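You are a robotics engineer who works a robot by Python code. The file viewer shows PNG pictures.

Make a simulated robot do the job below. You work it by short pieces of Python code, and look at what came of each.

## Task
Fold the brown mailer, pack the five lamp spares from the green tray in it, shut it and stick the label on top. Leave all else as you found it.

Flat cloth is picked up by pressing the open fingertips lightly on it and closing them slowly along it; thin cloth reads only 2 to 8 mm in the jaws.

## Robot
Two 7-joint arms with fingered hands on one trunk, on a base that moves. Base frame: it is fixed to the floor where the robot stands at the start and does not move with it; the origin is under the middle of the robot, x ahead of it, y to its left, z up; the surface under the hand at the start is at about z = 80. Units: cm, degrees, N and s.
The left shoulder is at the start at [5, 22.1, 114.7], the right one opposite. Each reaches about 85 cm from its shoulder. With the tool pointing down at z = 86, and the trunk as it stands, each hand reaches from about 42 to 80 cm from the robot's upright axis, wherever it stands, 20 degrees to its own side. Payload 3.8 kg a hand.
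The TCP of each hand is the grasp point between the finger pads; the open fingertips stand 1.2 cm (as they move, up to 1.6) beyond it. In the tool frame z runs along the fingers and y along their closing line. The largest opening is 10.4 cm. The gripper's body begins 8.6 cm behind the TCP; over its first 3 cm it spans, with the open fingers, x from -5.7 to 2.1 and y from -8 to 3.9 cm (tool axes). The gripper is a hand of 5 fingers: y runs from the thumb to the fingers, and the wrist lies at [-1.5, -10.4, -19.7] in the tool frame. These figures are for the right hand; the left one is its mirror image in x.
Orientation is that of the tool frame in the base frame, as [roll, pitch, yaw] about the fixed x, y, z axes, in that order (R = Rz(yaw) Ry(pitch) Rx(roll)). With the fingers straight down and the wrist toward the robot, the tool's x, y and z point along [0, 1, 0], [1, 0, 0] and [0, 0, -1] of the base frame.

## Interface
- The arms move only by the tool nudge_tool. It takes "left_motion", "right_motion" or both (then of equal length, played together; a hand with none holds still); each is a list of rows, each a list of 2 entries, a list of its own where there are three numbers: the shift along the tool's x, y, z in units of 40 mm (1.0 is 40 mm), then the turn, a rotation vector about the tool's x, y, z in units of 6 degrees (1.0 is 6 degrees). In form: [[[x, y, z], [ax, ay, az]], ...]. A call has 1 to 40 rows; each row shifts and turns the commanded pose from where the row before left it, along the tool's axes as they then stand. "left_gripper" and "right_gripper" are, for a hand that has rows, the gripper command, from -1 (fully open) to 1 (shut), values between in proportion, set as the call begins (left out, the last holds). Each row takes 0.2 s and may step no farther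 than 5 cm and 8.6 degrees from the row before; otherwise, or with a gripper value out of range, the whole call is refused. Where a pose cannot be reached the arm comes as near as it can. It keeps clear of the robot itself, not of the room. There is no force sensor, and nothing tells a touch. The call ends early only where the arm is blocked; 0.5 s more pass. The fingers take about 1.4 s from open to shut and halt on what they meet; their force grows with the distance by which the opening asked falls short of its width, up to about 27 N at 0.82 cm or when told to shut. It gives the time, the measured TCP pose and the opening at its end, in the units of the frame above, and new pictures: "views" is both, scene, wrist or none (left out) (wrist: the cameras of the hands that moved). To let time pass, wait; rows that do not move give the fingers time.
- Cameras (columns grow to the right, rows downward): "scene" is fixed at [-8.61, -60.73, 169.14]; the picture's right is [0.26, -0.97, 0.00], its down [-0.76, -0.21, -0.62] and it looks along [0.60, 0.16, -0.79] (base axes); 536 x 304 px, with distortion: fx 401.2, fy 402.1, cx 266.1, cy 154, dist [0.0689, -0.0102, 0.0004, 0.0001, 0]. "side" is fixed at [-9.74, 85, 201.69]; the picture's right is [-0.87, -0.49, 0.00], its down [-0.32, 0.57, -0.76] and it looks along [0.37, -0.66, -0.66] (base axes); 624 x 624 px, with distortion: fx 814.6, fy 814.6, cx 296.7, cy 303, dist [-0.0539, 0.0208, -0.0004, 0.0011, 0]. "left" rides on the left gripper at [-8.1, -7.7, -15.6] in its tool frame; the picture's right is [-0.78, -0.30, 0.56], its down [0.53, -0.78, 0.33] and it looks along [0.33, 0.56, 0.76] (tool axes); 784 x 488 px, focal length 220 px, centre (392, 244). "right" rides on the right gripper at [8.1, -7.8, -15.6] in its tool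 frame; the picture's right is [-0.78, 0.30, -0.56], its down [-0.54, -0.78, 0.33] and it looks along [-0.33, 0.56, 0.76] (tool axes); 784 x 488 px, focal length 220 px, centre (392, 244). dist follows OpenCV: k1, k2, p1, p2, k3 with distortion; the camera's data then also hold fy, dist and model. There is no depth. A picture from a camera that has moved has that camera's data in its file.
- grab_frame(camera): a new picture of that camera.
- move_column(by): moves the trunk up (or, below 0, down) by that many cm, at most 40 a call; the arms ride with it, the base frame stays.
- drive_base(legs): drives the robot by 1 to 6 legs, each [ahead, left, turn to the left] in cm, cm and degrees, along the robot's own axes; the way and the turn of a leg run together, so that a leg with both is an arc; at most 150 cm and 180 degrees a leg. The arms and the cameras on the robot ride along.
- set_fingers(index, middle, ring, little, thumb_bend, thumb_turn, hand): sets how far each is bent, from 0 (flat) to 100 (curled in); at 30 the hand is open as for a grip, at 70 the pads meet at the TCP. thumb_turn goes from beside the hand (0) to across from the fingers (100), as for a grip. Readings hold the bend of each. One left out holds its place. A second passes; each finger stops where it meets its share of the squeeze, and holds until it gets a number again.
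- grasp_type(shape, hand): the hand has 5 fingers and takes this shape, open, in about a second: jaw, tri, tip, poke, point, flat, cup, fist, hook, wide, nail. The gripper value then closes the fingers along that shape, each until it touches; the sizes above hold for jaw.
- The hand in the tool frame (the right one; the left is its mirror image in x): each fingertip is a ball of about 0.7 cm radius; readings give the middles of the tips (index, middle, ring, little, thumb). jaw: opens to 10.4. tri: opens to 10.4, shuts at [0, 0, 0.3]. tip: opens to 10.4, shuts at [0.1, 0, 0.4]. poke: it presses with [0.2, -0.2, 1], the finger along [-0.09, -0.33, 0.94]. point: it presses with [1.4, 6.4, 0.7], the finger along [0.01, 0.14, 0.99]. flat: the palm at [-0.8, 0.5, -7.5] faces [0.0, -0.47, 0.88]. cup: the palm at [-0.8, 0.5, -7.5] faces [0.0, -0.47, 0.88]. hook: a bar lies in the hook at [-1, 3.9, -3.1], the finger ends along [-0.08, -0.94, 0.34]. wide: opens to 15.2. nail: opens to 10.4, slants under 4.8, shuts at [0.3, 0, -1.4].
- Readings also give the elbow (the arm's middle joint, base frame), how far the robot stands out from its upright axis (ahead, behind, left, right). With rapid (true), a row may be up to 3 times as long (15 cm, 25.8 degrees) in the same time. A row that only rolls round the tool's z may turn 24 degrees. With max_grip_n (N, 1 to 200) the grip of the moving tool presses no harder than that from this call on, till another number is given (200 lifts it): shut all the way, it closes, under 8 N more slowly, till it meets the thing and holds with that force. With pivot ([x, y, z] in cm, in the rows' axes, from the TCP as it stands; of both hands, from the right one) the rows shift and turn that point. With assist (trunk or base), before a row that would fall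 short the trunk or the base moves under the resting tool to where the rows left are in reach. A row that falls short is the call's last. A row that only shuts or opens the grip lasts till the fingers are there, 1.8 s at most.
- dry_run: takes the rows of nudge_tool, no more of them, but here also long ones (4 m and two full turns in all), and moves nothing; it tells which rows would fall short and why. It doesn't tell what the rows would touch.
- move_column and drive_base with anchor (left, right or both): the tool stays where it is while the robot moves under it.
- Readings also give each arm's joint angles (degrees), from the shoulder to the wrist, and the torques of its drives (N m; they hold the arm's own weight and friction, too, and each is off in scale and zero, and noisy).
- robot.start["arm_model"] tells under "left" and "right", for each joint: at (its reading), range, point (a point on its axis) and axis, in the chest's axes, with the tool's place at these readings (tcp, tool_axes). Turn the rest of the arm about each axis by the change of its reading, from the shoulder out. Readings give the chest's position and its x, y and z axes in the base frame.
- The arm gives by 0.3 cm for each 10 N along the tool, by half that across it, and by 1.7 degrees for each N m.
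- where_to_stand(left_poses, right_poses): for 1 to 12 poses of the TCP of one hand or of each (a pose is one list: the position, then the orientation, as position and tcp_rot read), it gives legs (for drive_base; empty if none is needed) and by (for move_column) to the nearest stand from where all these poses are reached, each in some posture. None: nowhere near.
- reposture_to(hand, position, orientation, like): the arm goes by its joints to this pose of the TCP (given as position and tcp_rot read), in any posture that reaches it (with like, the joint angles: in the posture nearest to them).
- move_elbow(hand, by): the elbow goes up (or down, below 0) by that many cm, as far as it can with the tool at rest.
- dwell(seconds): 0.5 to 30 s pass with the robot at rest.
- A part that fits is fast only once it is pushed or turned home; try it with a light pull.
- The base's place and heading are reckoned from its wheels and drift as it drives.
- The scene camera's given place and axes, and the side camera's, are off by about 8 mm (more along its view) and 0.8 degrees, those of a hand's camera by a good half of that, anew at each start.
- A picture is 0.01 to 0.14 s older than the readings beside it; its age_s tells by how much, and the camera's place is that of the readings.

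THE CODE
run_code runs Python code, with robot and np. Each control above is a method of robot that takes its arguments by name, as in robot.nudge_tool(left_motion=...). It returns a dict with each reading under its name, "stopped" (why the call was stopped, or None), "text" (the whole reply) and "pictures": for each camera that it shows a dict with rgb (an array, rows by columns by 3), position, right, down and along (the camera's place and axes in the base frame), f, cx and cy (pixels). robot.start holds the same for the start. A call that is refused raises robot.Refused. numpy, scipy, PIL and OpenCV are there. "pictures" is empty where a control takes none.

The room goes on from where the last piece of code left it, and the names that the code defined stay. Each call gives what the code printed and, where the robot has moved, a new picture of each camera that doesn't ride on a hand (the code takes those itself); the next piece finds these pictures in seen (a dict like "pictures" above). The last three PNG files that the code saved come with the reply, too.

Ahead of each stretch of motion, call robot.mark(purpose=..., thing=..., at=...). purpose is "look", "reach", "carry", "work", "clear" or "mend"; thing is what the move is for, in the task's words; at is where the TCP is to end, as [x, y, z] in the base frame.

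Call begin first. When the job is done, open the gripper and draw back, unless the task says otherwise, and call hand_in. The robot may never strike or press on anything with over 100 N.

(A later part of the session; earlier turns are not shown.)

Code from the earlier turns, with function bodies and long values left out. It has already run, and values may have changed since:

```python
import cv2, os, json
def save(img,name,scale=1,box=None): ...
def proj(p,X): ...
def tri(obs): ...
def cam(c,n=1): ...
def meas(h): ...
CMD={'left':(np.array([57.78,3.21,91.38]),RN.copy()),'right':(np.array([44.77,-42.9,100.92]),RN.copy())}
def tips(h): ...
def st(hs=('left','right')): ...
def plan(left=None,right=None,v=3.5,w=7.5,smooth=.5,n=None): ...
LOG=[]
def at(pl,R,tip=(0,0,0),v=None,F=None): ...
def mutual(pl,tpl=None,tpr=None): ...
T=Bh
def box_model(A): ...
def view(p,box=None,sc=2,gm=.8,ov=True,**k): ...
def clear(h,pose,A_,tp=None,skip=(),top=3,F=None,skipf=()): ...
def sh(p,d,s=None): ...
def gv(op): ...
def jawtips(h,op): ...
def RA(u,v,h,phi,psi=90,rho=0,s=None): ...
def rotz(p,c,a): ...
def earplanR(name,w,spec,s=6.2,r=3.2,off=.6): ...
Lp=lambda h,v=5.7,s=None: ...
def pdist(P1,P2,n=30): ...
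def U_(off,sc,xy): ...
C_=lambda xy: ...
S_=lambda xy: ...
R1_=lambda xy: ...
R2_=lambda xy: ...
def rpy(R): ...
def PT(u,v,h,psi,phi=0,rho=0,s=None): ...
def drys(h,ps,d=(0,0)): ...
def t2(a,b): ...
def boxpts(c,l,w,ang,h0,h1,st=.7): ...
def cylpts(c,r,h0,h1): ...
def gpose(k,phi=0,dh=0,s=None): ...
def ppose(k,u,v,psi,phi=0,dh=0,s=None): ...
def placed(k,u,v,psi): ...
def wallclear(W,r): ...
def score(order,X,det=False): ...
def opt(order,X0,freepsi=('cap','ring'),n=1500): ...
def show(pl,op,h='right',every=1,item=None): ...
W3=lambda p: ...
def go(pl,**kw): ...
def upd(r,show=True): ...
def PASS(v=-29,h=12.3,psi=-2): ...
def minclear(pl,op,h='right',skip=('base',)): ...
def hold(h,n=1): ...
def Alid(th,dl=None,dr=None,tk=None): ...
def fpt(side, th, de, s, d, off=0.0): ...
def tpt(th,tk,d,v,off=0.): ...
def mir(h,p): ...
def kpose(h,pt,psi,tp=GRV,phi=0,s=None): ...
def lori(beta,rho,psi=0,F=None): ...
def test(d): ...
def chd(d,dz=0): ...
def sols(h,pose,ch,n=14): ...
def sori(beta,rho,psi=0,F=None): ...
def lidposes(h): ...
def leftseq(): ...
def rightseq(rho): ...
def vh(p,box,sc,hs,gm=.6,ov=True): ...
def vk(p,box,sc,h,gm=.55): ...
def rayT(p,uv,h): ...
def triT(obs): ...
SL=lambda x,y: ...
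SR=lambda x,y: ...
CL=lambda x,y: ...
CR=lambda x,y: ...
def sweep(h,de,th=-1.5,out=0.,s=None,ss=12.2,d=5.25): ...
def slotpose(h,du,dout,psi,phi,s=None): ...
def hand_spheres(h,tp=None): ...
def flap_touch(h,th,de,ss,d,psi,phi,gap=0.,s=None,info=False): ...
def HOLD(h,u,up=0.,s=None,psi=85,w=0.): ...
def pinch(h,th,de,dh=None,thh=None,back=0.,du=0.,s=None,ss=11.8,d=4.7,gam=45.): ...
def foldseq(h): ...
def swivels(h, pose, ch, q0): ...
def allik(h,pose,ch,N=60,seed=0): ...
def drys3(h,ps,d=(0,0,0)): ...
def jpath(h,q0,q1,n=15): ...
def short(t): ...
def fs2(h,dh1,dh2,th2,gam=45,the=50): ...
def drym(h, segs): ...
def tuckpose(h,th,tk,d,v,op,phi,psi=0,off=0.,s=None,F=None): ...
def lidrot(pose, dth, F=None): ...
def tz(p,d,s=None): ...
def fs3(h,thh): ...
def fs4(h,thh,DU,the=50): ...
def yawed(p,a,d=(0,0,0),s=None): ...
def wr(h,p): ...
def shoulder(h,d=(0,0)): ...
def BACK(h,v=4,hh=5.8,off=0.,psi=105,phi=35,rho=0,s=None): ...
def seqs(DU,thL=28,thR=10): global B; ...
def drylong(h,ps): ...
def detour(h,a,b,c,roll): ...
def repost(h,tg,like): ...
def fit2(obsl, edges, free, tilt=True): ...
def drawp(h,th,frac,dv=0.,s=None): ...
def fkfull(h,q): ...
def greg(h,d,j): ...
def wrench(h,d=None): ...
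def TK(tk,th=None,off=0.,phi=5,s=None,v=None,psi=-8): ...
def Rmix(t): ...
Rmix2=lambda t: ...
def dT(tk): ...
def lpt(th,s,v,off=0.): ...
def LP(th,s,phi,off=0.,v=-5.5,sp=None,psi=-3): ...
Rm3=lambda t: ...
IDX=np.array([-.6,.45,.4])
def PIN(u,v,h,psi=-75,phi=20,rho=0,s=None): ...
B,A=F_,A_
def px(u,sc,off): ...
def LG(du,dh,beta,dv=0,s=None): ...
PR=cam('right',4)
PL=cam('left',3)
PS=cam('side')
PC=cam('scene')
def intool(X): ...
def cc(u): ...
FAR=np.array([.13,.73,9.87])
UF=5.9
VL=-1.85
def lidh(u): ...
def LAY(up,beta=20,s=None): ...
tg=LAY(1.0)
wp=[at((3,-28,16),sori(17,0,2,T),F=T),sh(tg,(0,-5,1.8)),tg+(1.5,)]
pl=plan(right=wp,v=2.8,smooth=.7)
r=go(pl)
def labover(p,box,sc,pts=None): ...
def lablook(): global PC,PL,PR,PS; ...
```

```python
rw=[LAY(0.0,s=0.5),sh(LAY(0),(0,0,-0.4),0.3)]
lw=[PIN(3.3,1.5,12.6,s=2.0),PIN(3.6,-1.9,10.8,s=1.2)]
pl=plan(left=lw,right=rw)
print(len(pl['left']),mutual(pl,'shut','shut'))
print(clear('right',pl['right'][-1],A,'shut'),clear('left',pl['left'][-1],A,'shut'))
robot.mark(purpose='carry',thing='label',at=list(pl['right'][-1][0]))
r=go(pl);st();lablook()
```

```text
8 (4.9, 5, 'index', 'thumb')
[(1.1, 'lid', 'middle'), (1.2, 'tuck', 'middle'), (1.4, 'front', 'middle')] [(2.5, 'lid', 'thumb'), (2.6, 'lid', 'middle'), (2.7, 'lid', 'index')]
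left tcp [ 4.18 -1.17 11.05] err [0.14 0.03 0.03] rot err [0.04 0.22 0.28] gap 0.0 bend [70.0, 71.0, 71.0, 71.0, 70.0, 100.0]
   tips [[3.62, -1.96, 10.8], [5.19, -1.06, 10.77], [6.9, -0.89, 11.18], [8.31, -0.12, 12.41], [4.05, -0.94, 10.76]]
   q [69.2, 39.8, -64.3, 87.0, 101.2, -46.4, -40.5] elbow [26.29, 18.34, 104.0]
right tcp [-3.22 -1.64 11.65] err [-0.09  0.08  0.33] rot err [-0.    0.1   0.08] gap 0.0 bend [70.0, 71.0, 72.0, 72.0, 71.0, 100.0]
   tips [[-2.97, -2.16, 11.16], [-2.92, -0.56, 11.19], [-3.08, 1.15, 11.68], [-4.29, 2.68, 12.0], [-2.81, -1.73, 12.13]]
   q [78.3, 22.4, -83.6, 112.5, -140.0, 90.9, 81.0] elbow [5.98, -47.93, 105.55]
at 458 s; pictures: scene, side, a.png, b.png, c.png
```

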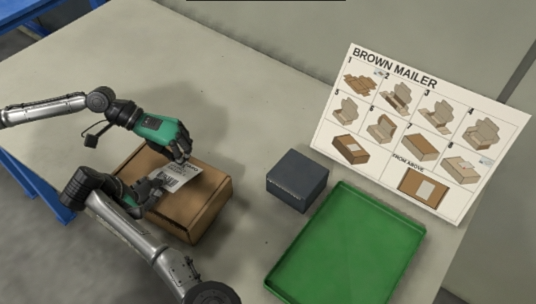

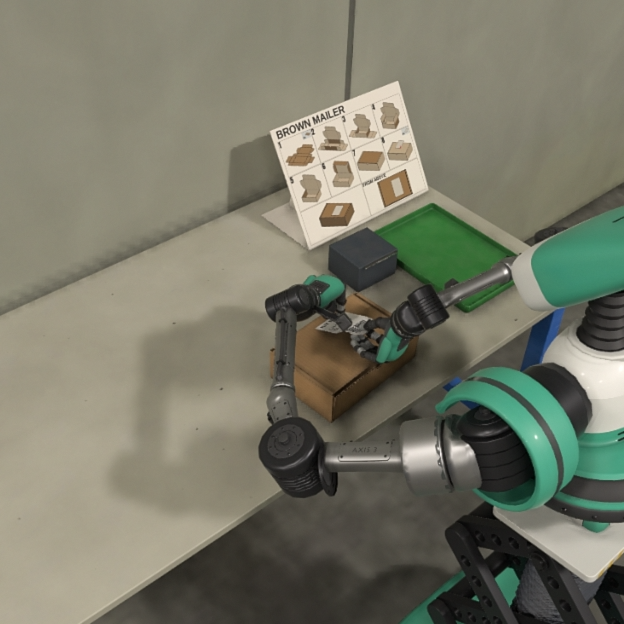

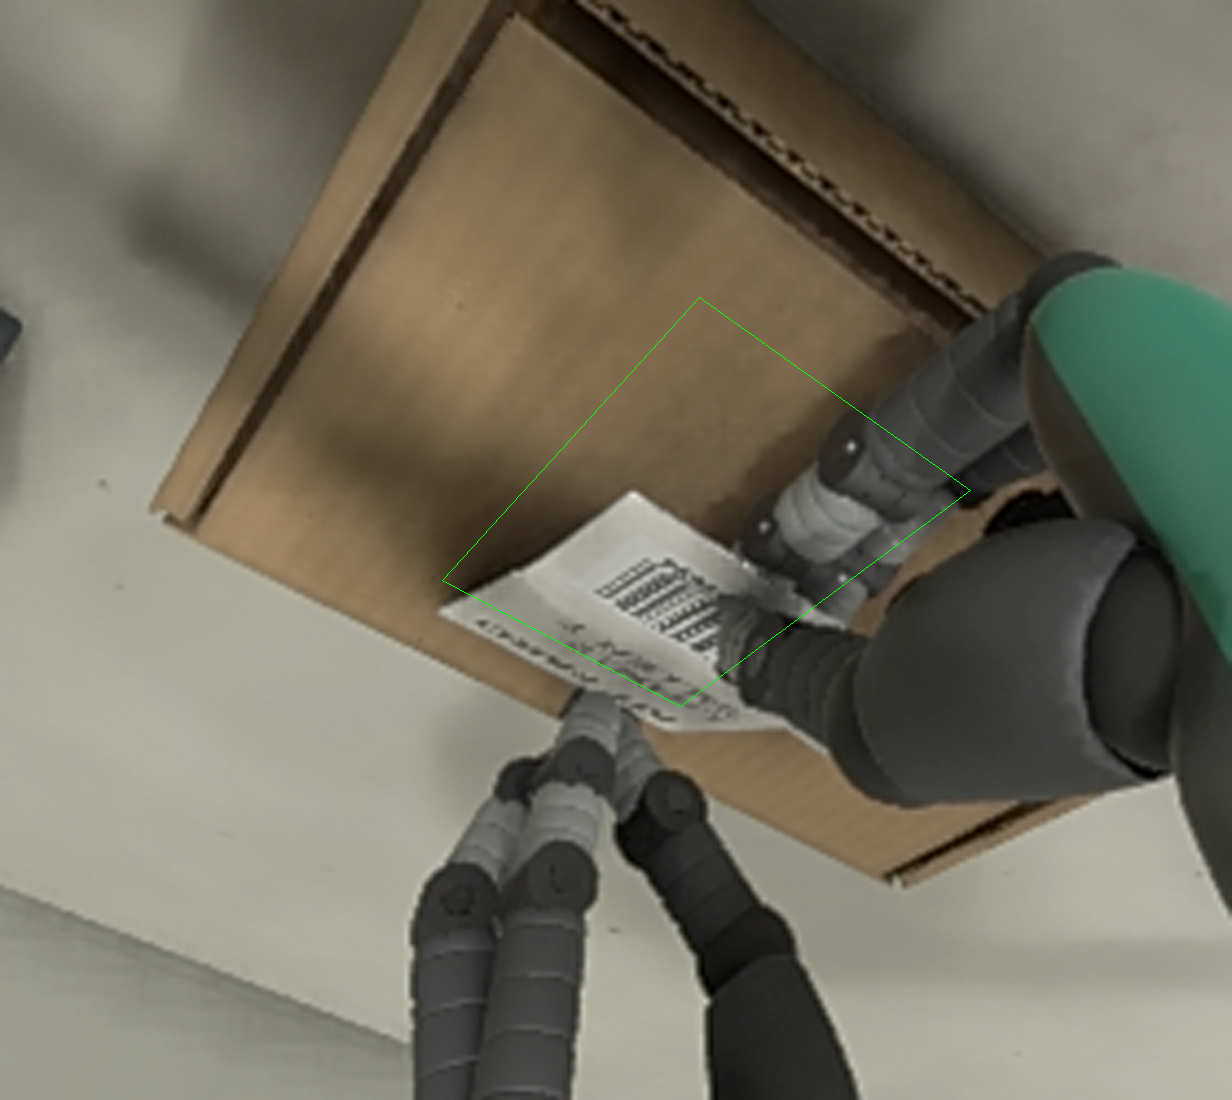

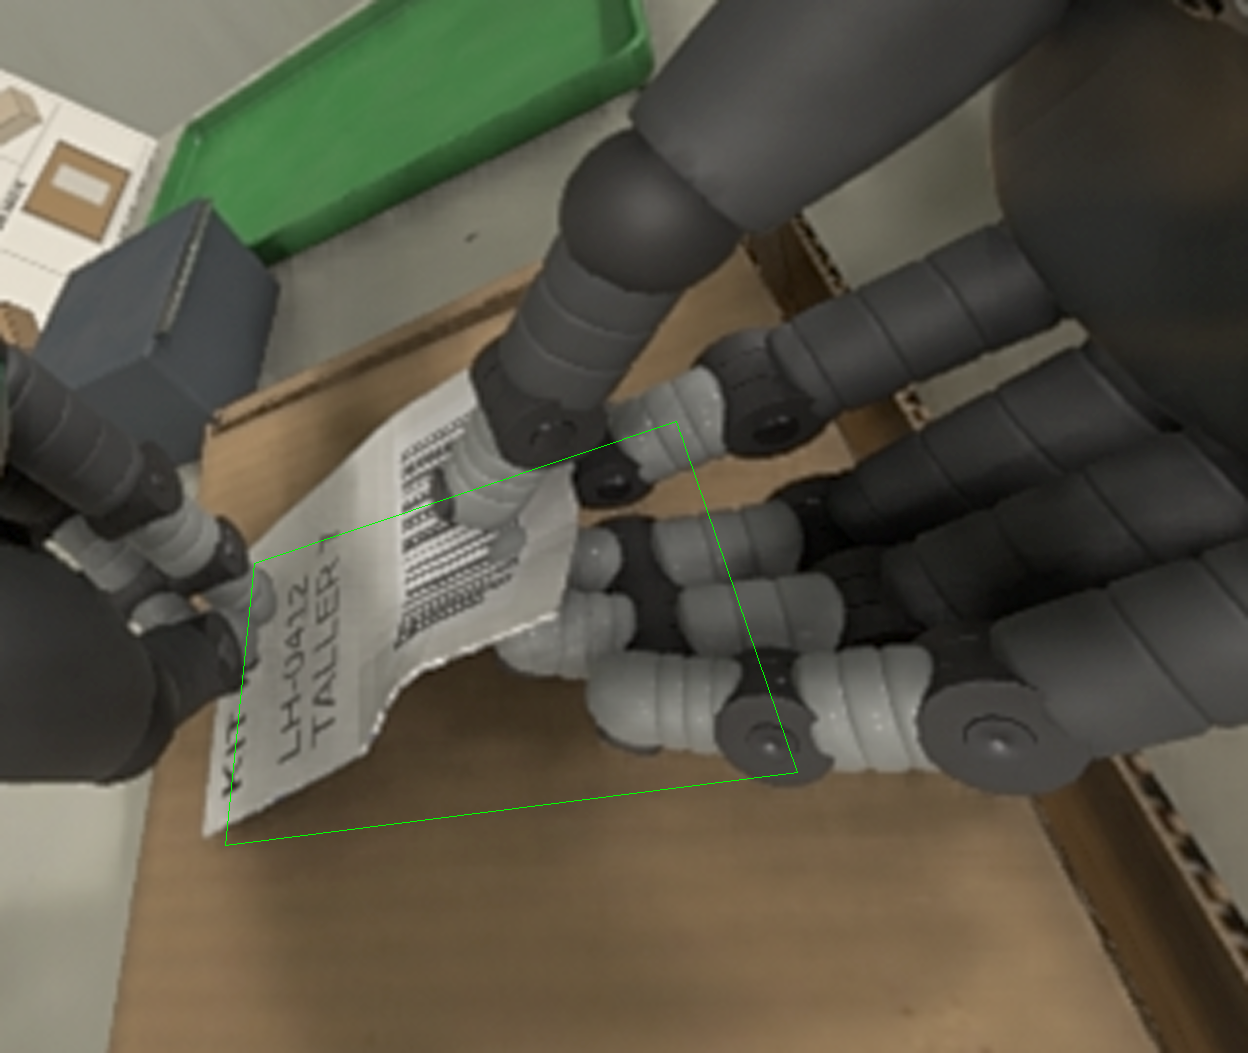

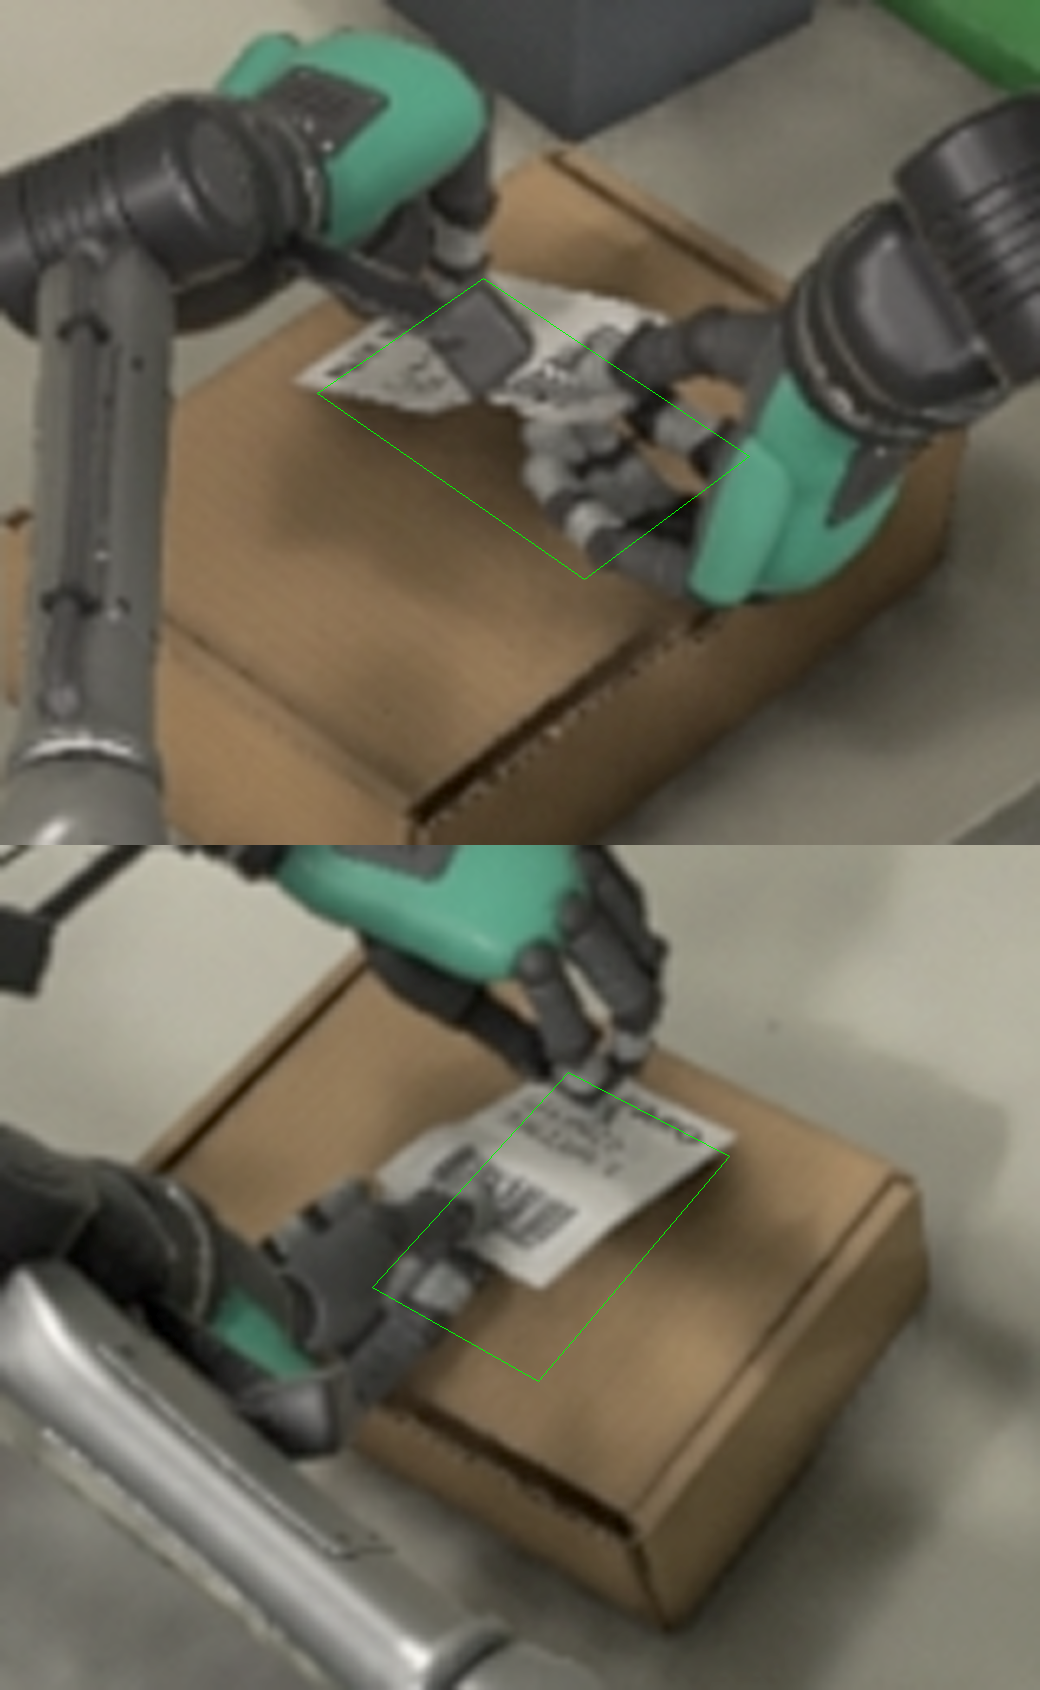

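```python
def pa(x,y): return (220+x/4.4,150+y/4.4)
def pb(x,y): return (340+x/3.9,130+y/3.9)
def ps(x,y): return (270+x/6.5,270+y/6.5)
def pc(x,y): return (90+x/6.5,125+(y-845)/6.5)
print(wrench('right'),wrench('left'))
```

```text
('F', array([17.3,  5.7, 11.3]), 'M', array([-1.38, -1.99, -1.38]), 'te', array([ 9.3, -0.5,  8.2, -3.7, -7. , -0.1, -0. ])) ('F', array([ 0. , -0.9,  2.9]), 'M', array([ 0.23,  0.13, -0.16]), 'te', array([ 2.1, -0.8,  0.2,  0.6,  0.4,  0.1,  0. ]))
at 458 s; pictures: none, as the robot has not moved
```

```python
pa=lambda x,y:px((x,y),4.4,(220,150));pb=lambda x,y:px((x,y),3.9,(340,130));ps=lambda x,y:px((x,y),6.5,(270,270));pc=lambda x,y:px((x,y-845),6.5,(90,125))
for nm,o in [('far right',[(PR,pa(438,610)),(PC,pc(740,1138)),(PS,ps(483,272))]),('far left',[(PL,pb(204,836)),(PS,ps(293,381)),(PR,pa(668,731))]),('kink left',[(PL,pb(368,750)),(PS,ps(440,412))]),('near right',[(PR,pa(633,490)),(PC,pc(543,1290)),(PS,ps(672,320))])]:
    X,e=tri(o);print(nm,B.l(X).round(2),np.round(e,2))
```

```text
far right [ 6.24 -5.64  8.11] [0.28 0.35 0.39]
far left [6.54 2.09 7.94] [0.32 0.25 0.15]
kink left [1.17 1.39 9.56] [0.09 0.09]
near right [-3.12 -5.15 11.19] [0.22 0.67 0.87]
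at 458 s; pictures: none, as the robot has not moved
```

```python
pl=plan(left=[PIN(3.5,-1.9,9.0,s=0.7),PIN(3.4,-1.9,8.0,s=0.3)],right=[sh(CMD['right'],(-0.2,0,0),0.06)])
print(len(pl['left']),mutual(pl,'shut','shut'))
robot.mark(purpose='work',thing='label',at=list(pl['left'][-1][0]))
r=go(pl);st();print(wrench('left'));lablook()
```

```text
8 (4.4, 6, 'thumb', 'ring')
left tcp [ 3.65 -1.22  8.82] err [-0.18 -0.01  0.6 ] rot err [-0.25  0.14  0.18] gap 0.0 bend [70.0, 71.0, 71.0, 71.0, 73.0, 100.0]
   tips [[3.05, -1.93, 8.51], [4.77, -1.22, 8.67], [6.37, -0.94, 8.95], [7.78, -0.16, 10.18], [3.61, -1.13, 8.74]]
   q [66.5, 39.4, -64.2, 86.3, 101.0, -44.7, -42.9] elbow [26.08, 18.14, 103.33]
right tcp [-3.37 -1.64 11.39] err [-0.05  0.08  0.07] rot err [-0.    0.1   0.08] gap 0.0 bend [70.0, 71.0, 72.0, 72.0, 71.0, 100.0]
   tips [[-3.12, -2.16, 10.9], [-3.07, -0.56, 10.93], [-3.23, 1.15, 11.42], [-4.44, 2.68, 11.74], [-2.96, -1.73, 11.87]]
   q [78.1, 22.5, -83.7, 112.7, -140.1, 91.0, 81.2] elbow [5.98, -47.93, 105.55]
('F', array([ 0.3, -1.5, -5.6]), 'M', array([ 0.36,  0.16, -0.33]), 'te', array([-2. , -0.3, -4.2, -0.9, -0.4, -1. , -0.2]))
at 460 s; pictures: scene, side, a.png, b.png, c.png
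```

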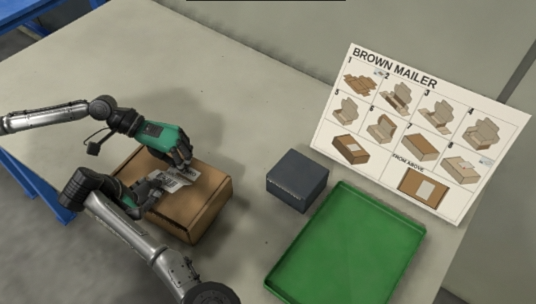

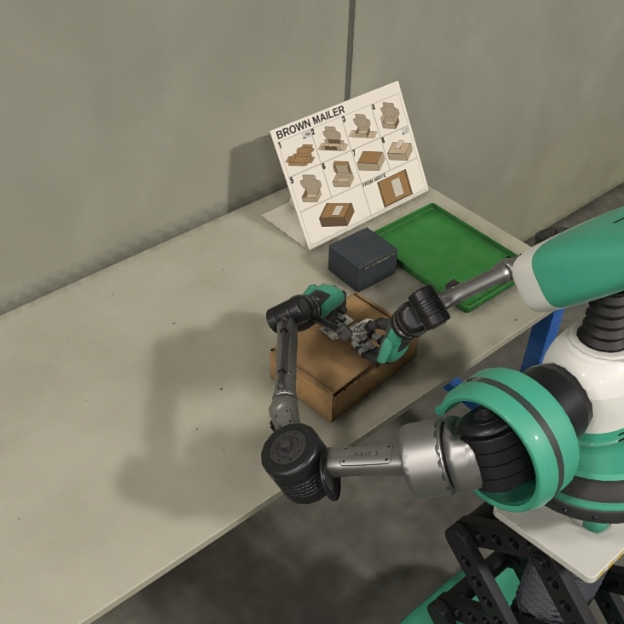

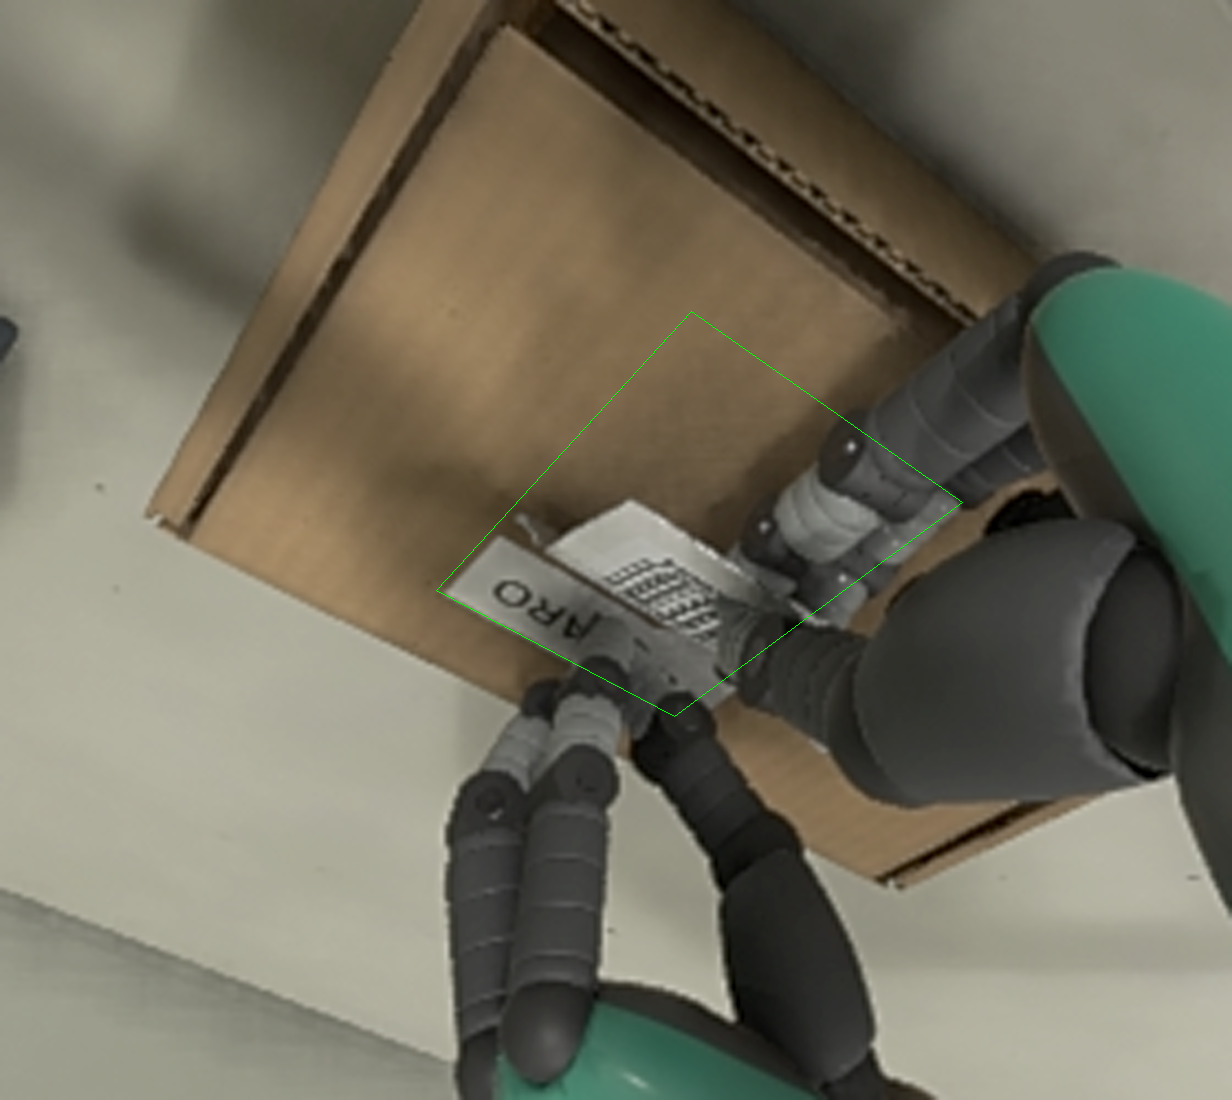

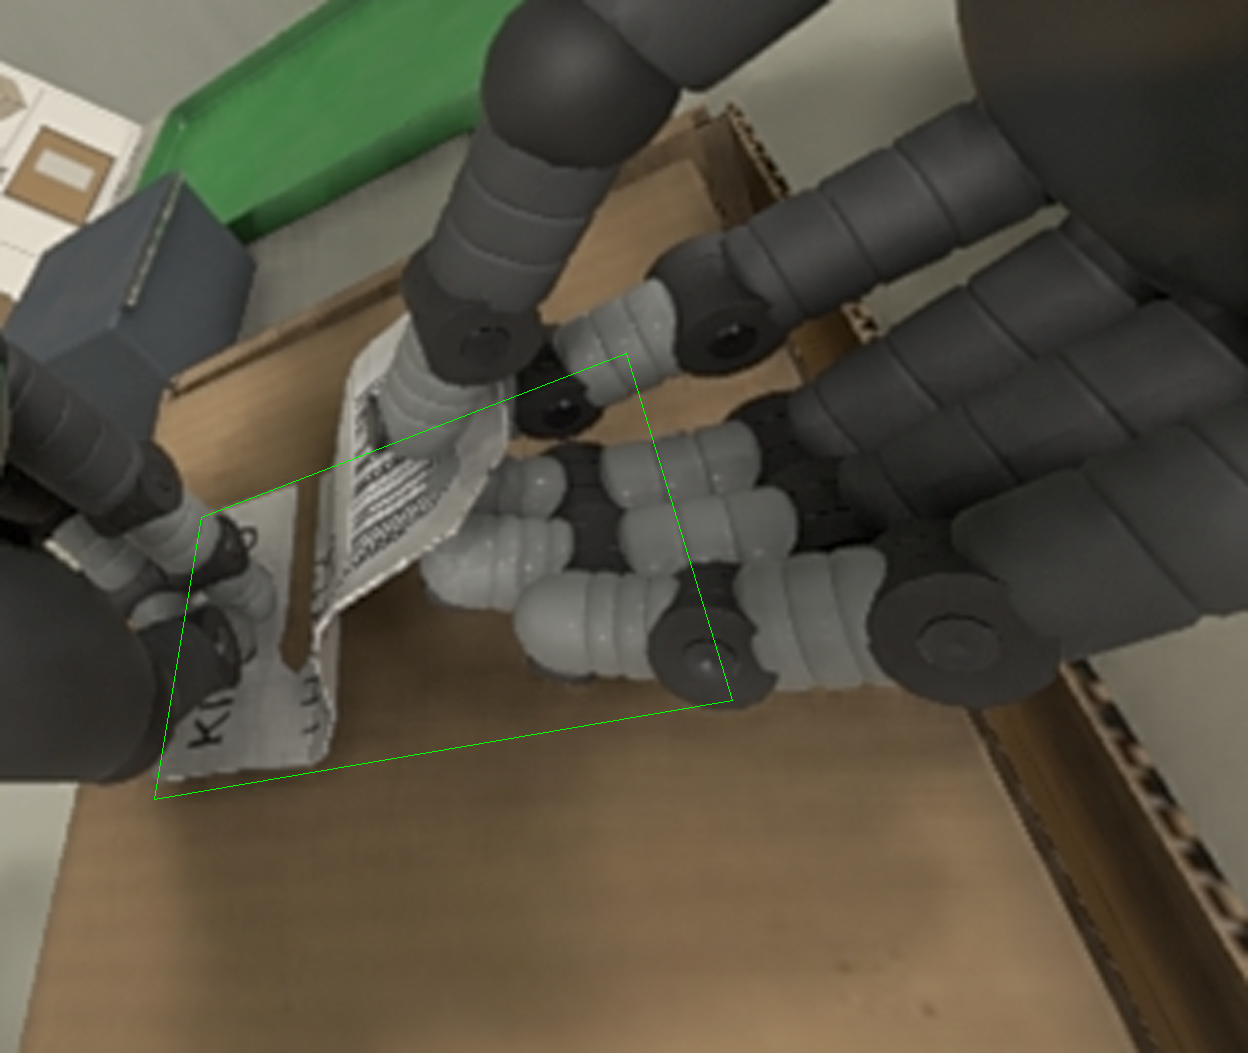

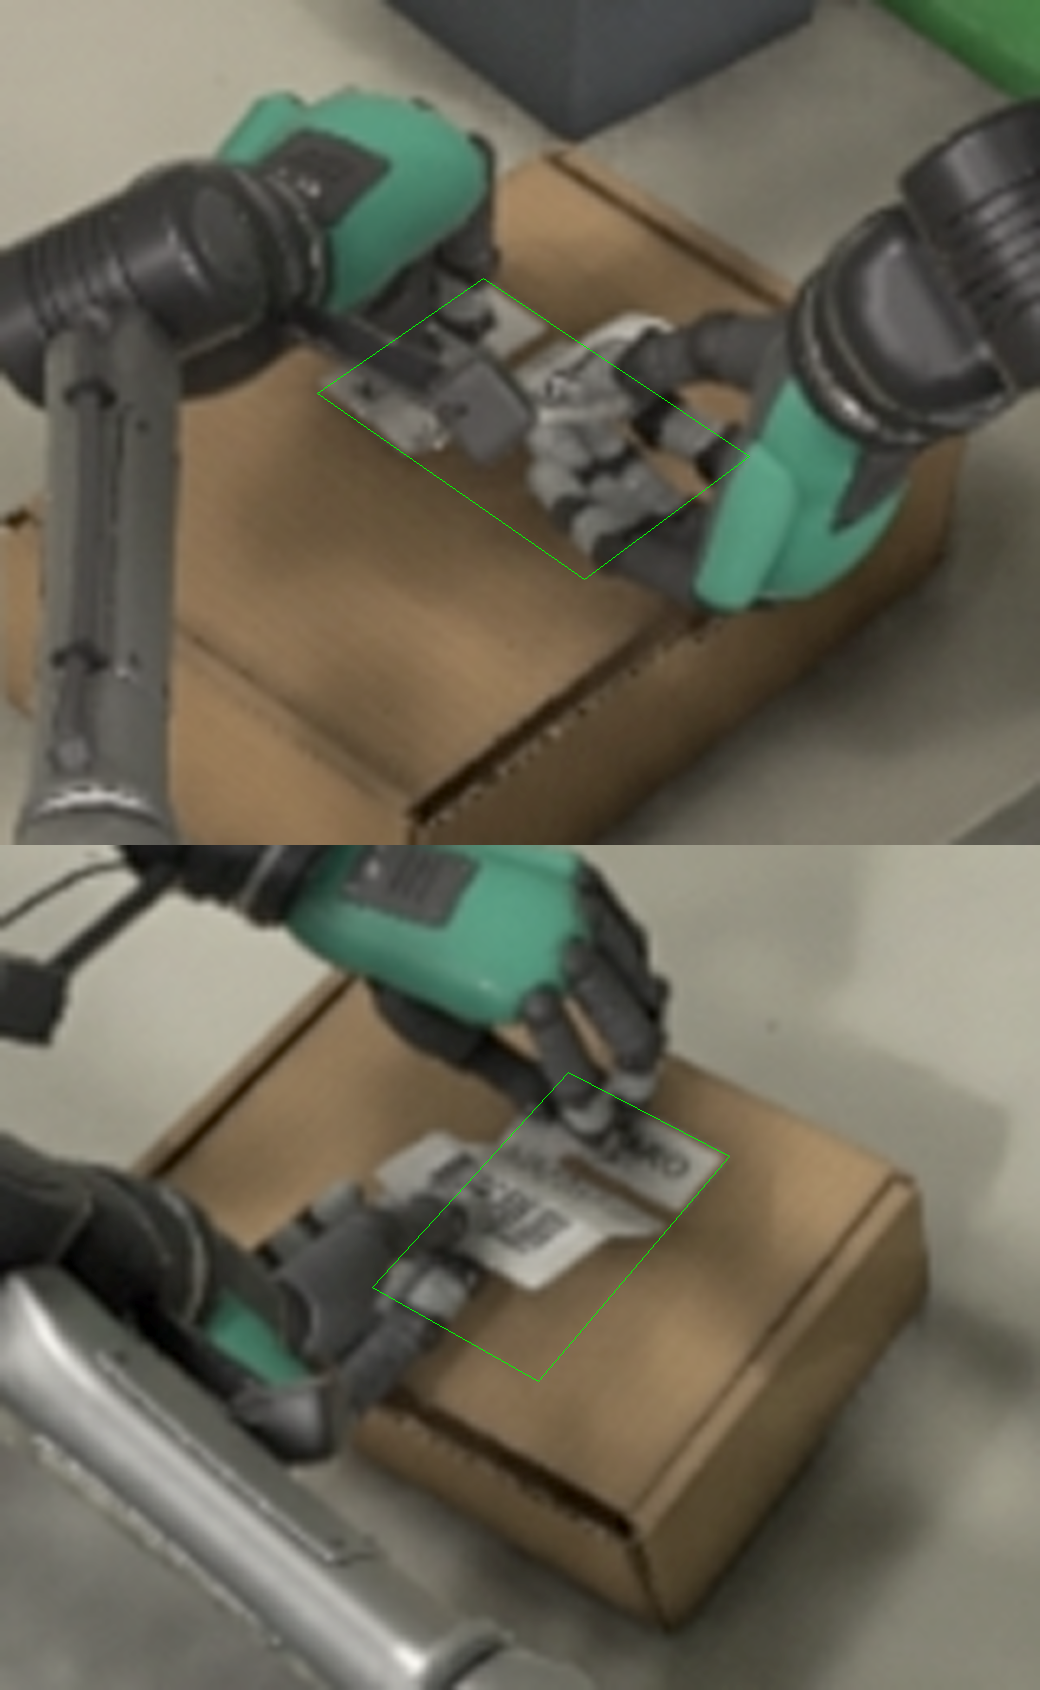

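```python
c=CMD['right']
rw=[sh(c,(0,0,0.5),0.25),sh(c,(-1.2,0,0.6),0.6),sh(c,(-5.0,0,1.2),1.2)]
pl=plan(right=rw,smooth=.4)
print(len(pl['right']),[clear('right',p,A,jawtips('right',1.4),top=1) for p in pl['right']])
print(drylong('right',[pl['right'][-1]]))
print([round(float(np.linalg.norm(wr('right',p)-shoulder('right'))),1) for p in pl['right']] if True else '')
```

```text
9 [[(0.0, 'tuck', 'middle')], [(0.2, 'tuck', 'middle')], [(0.4, 'tuck', 'middle')], [(0.5, 'tuck', 'middle')], [(0.3, 'front', 'middle')], [(0.7, 'front', 'middle')], [(1.4, 'front', 'middle')], [(2.0, 'front', 'middle')], [(2.2, 'front', 'middle')]]
OK
[39.4, 39.4, 39.3, 38.8, 38.2, 37.3, 36.3, 35.5, 35.2]
at 460 s; pictures: scene, side
```

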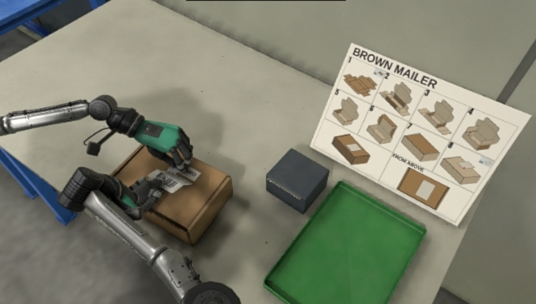

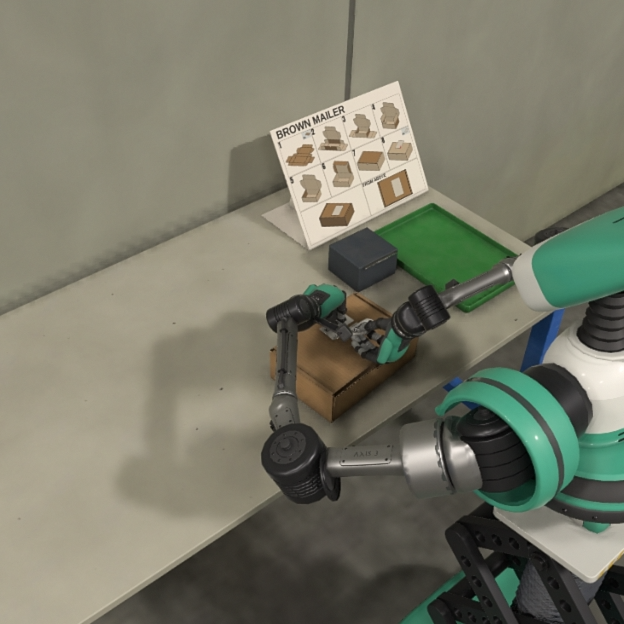

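```python
robot.mark(purpose='clear',thing='label',at=list(pl['right'][-1][0]))
r=go(pl,right_gripper=gv(1.5));st();print(wrench('left'));lablook()
```

```text
left tcp [ 3.86 -1.18  8.64] err [0.02 0.03 0.42] rot err [-0.26 -0.17  0.28] gap 0.0 bend [69.0, 72.0, 71.0, 71.0, 73.0, 100.0]
   tips [[3.35, -2.0, 8.3], [4.98, -1.18, 8.5], [6.58, -0.9, 8.79], [7.98, -0.12, 10.03], [3.81, -1.16, 8.47]]
   q [66.4, 39.4, -64.2, 86.3, 100.9, -44.5, -43.1] elbow [26.0, 18.12, 103.4]
right tcp [-8.09 -1.79 12.51] err [ 0.23 -0.07 -0.01] rot err [-0.    0.1   0.08] gap 1.63 bend [64.0, 64.0, 64.0, 64.0, 63.0, 100.0]
   tips [[-8.28, -2.39, 10.99], [-8.29, -0.74, 10.93], [-8.61, 0.95, 11.13], [-9.85, 2.51, 11.28], [-7.39, -1.72, 13.91]]
   q [77.4, 23.7, -83.8, 122.4, -140.4, 97.3, 86.7] elbow [5.39, -48.27, 105.47]
('F', array([-1.3,  0.5, -3.1]), 'M', array([ 0.47,  0.26, -0.3 ]), 'te', array([-1.2,  0.3, -3.6, -0.7, -0.2, -1.2, -0.1]))
at 464 s; pictures: scene, side, a.png, b.png, c.png
```

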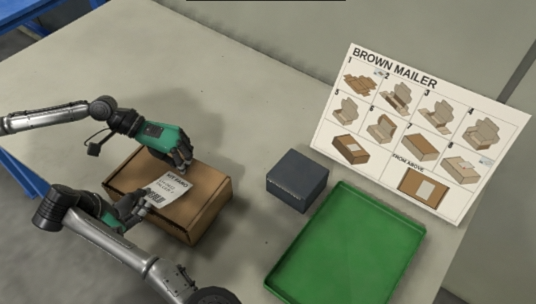

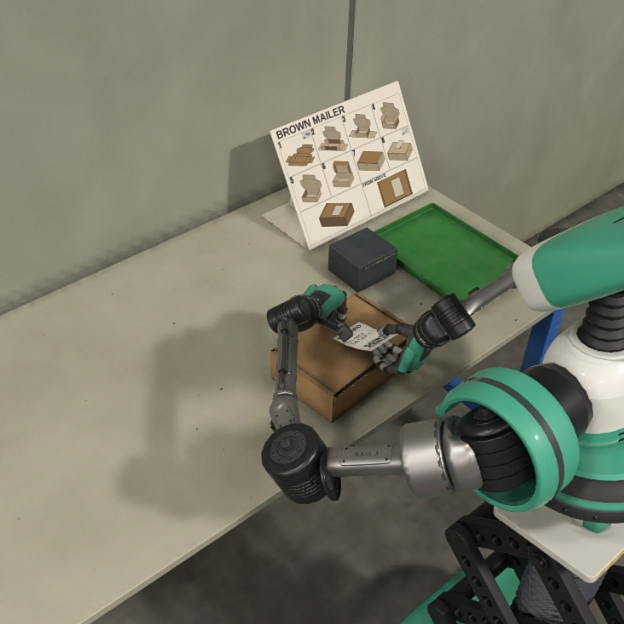

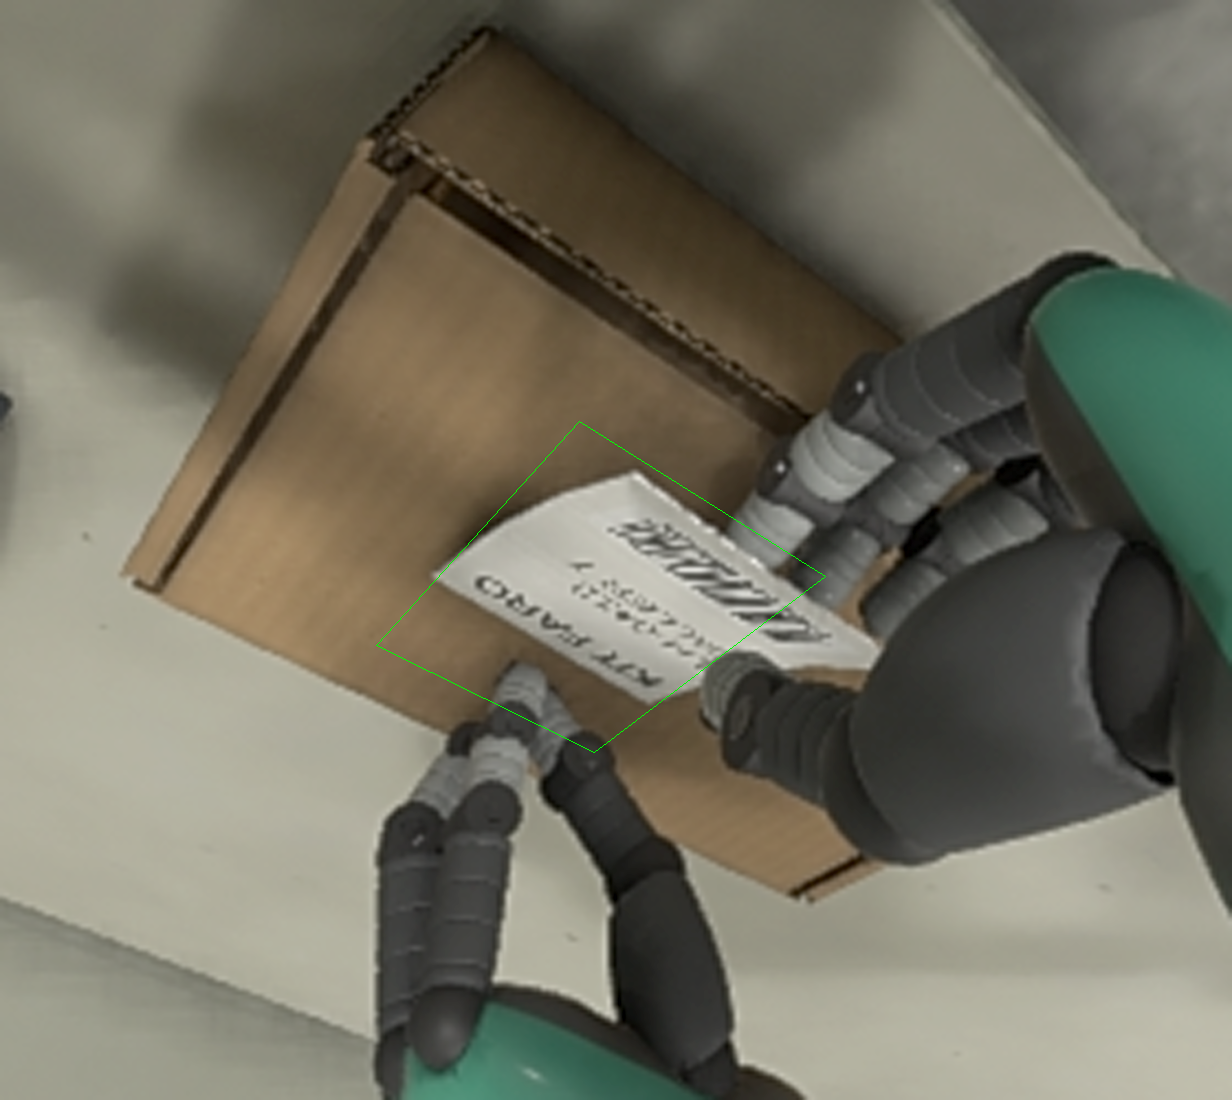

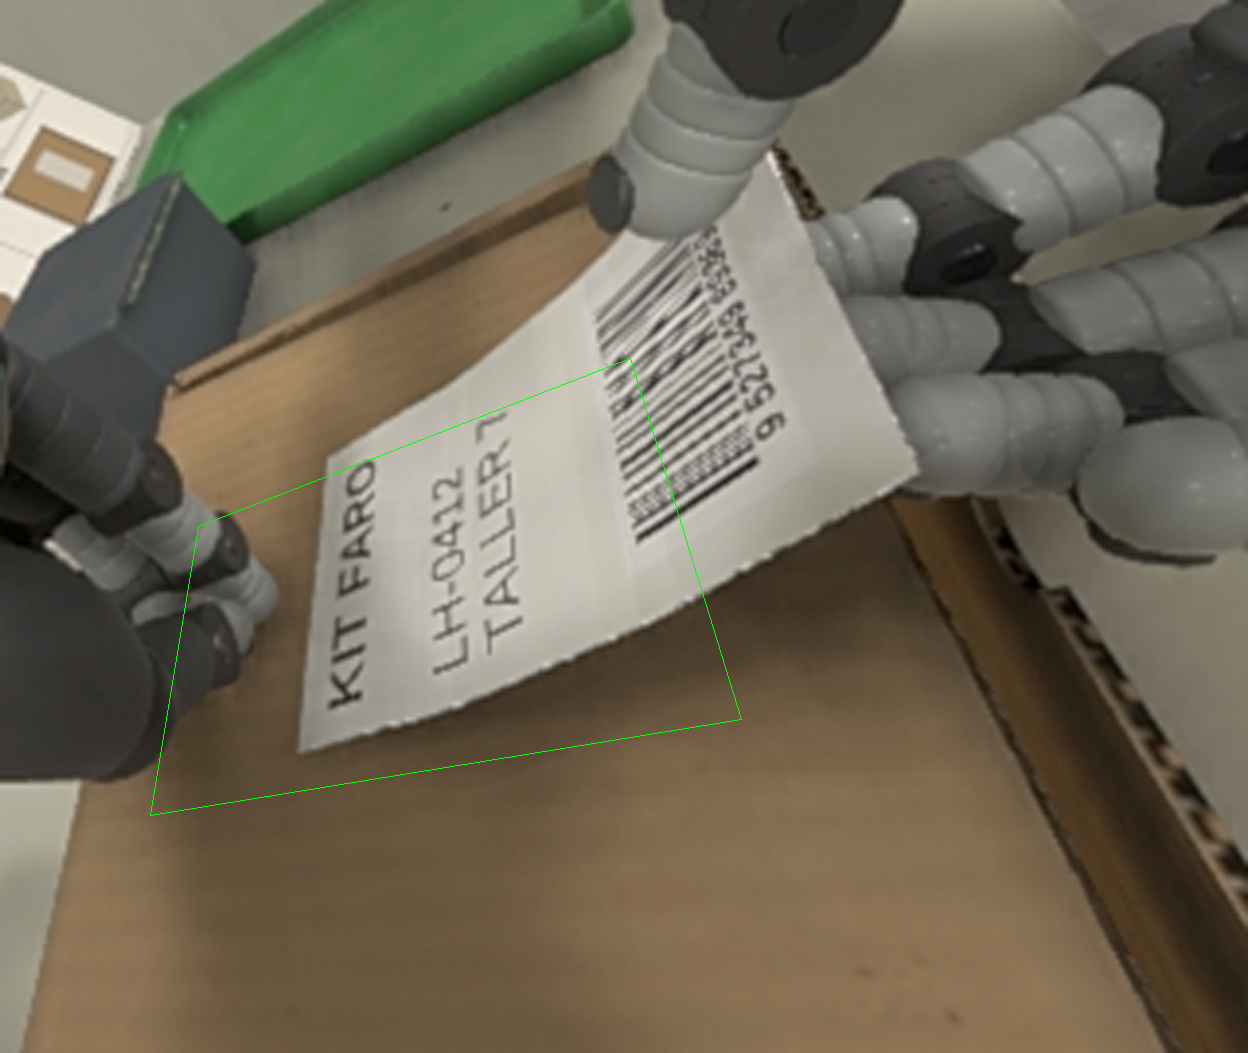

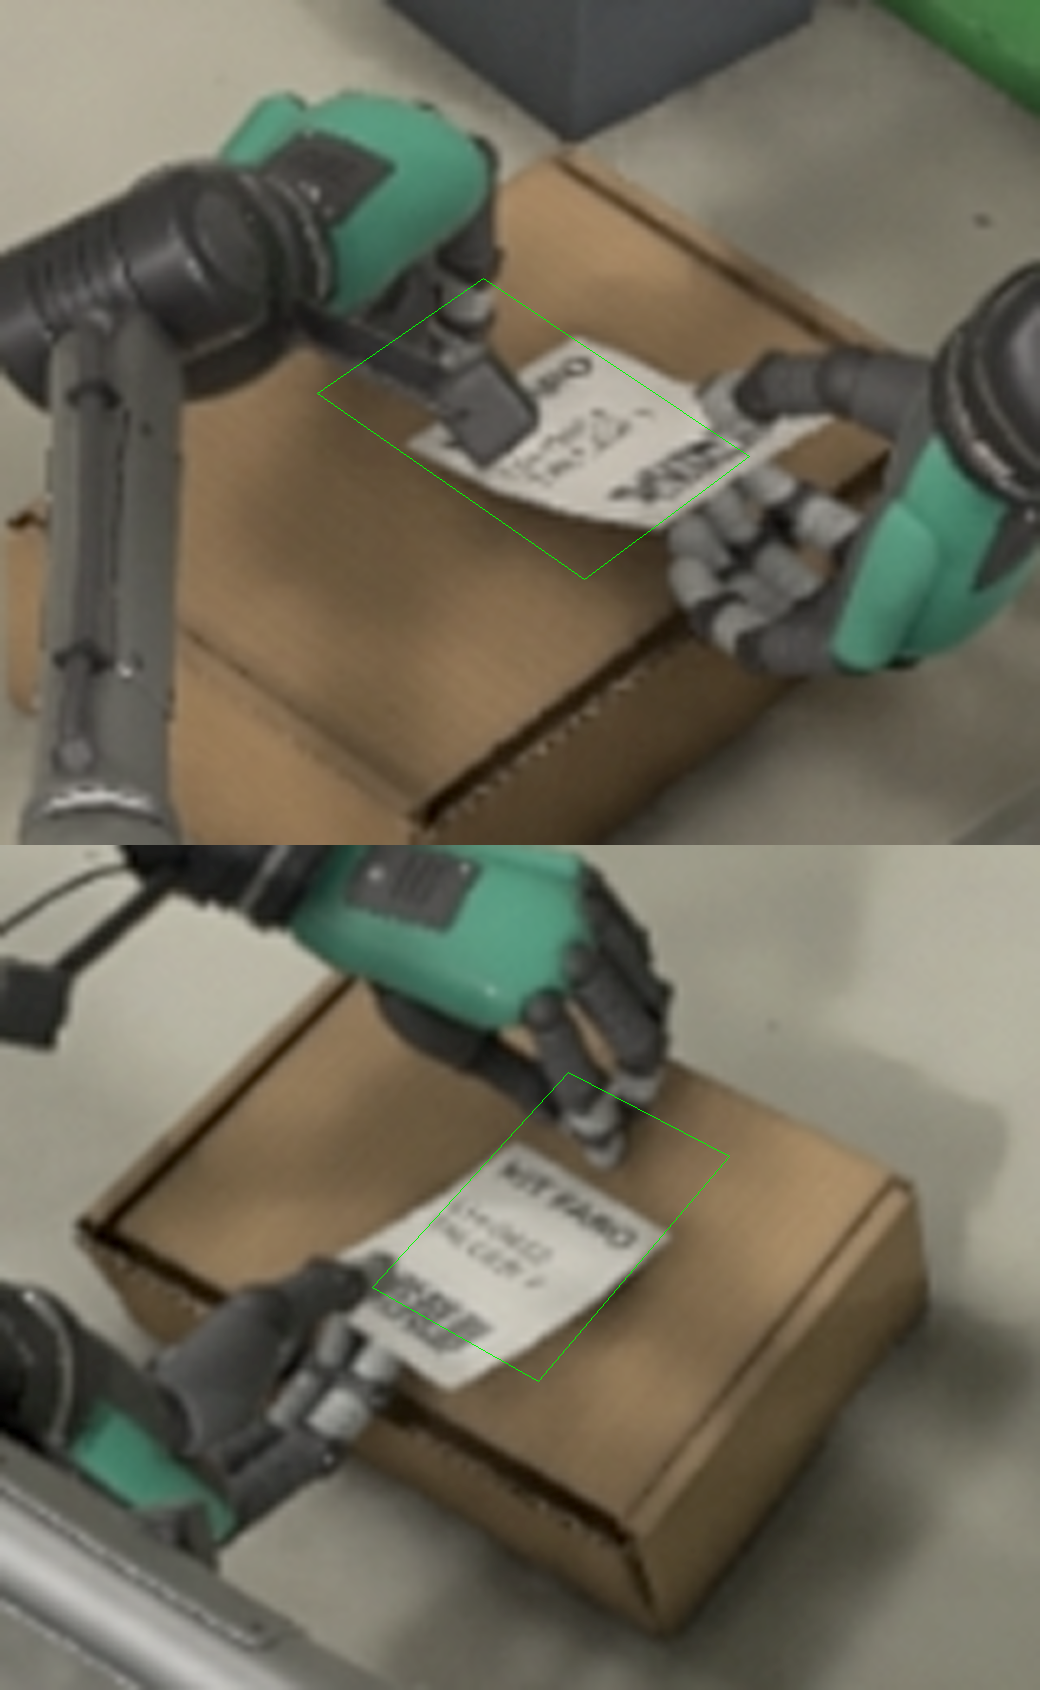

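```python
res={}
for nm,o in [('far right',[(PR,pa(432,574)),(PC,pc(672,1240)),(PS,ps(573,335)),(PL,pb(327,458))]),('far left',[(PL,pb(297,752)),(PS,ps(404,443)),(PR,pa(650,703)),(PC,pc(514,1141))]),('near left',[(PL,pb(921,469)),(PS,ps(664,530)),(PC,pc(330,1250))]),('near right',[(PR,pa(637,470)),(PC,pc(455,1391)),(PL,pb(772,150))])]:
    X,e=tri(o);res[nm]=X;p,R=meas('right');print(nm,B.l(X).round(2),np.round(e,2),'tool',((X-p)@R).round(2))
print((tips('right')-p)@R)
print(LOG[-1]['text'])
save(view(PR,(330,220,440,320),11) if False else labover(PR,(330,220,440,320),11),'a.png');save(labover(PL,(480,150,620,290),8.5),'b.png')
```

```text
far right [ 1.87 -6.    7.63] [0.1  0.16 0.29 0.24] tool [ 4.22  1.16 11.02]
far left [2.18 1.6  7.82] [0.28 0.24 0.07 0.01] tool [-3.38  0.88 11.27]
near left [-7.64  1.66 11.59] [0.64 0.53 1.09] tool [-3.45  0.7   0.74]
near right [-8.5  -5.26 11.12] [0.24 0.17 0.26] tool [3.47 1.44 0.09]
[[ 0.6   1.49  0.34]
 [-1.05  1.55  0.36]
 [-2.74  1.47 -0.01]
 [-4.3   1.76 -1.22]
 [-0.07 -1.56  0.18]]
time_s: 463.9
left_position: [42.21, -26.05, 88.64]
left_tcp_rot: [159.7, -0.1, -0.6]
left_finger_gap: 0.0
left_shape: jaw
left_bend: [69.0, 72.0, 71.0, 71.0, 73.0, 100.0]
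left_fingertips: [[-0.71, 0.5, 0.55], [1.08, 0.23, 0.24], [2.7, 0.47, 0.02], [4.26, 0.54, -1.27], [-0.04, -0.09, 0.15]]
left_joint angles: [66.4, 39.4, -64.2, 86.3, 100.9, -44.5, -43.1]
left_joint torques: [8.55, 1.89, 4.83, 2.63, -0.28, -0.14, 0.06]
left_elbow: [26.0, 18.12, 103.4]
right_position: [30.55, -23.37, 92.51]
right_tcp_rot: [-110.1, 0.0, -105.8]
right_finger_gap: 1.63
right_shape: jaw
right_bend: [64.0, 64.0, 64.0, 64.0, 63.0, 100.0]
right_fingertips: [[0.6, 1.49, 0.34], [-1.05, 1.55, 0.36], [-2.74, 1.47, -0.01], [-4.3, 1.76, -1.22], [-0.07, -1.56, 0.18]]
right_joint angles: [77.4, 23.7, -83.8, 122.4, -140.4, 97.3, 86.7]
right_joint torques: [13.72, -1.27, 7.25, 1.91, -0.52, -0.04, -0.07]
right_elbow: [5.39, -48.27, 105.47]
right joints allow a turn about the tool's z of: [70.0, -110.0]
trunk travel left (down, up): [-22.7, 22.9]
robot x, y, heading: [-12.29, -8.49, -21.0]
stands out: [63.2, 35.9, 46.4, 36.9]
chest position: [-11.58, -8.6, 115.55]
chest axes: [[0.924, -0.3567, -0.1379], [0.3602, 0.9329, 0.0], [0.1286, -0.0497, 0.9904]]
at 464 s; pictures: a.png, b.png
```

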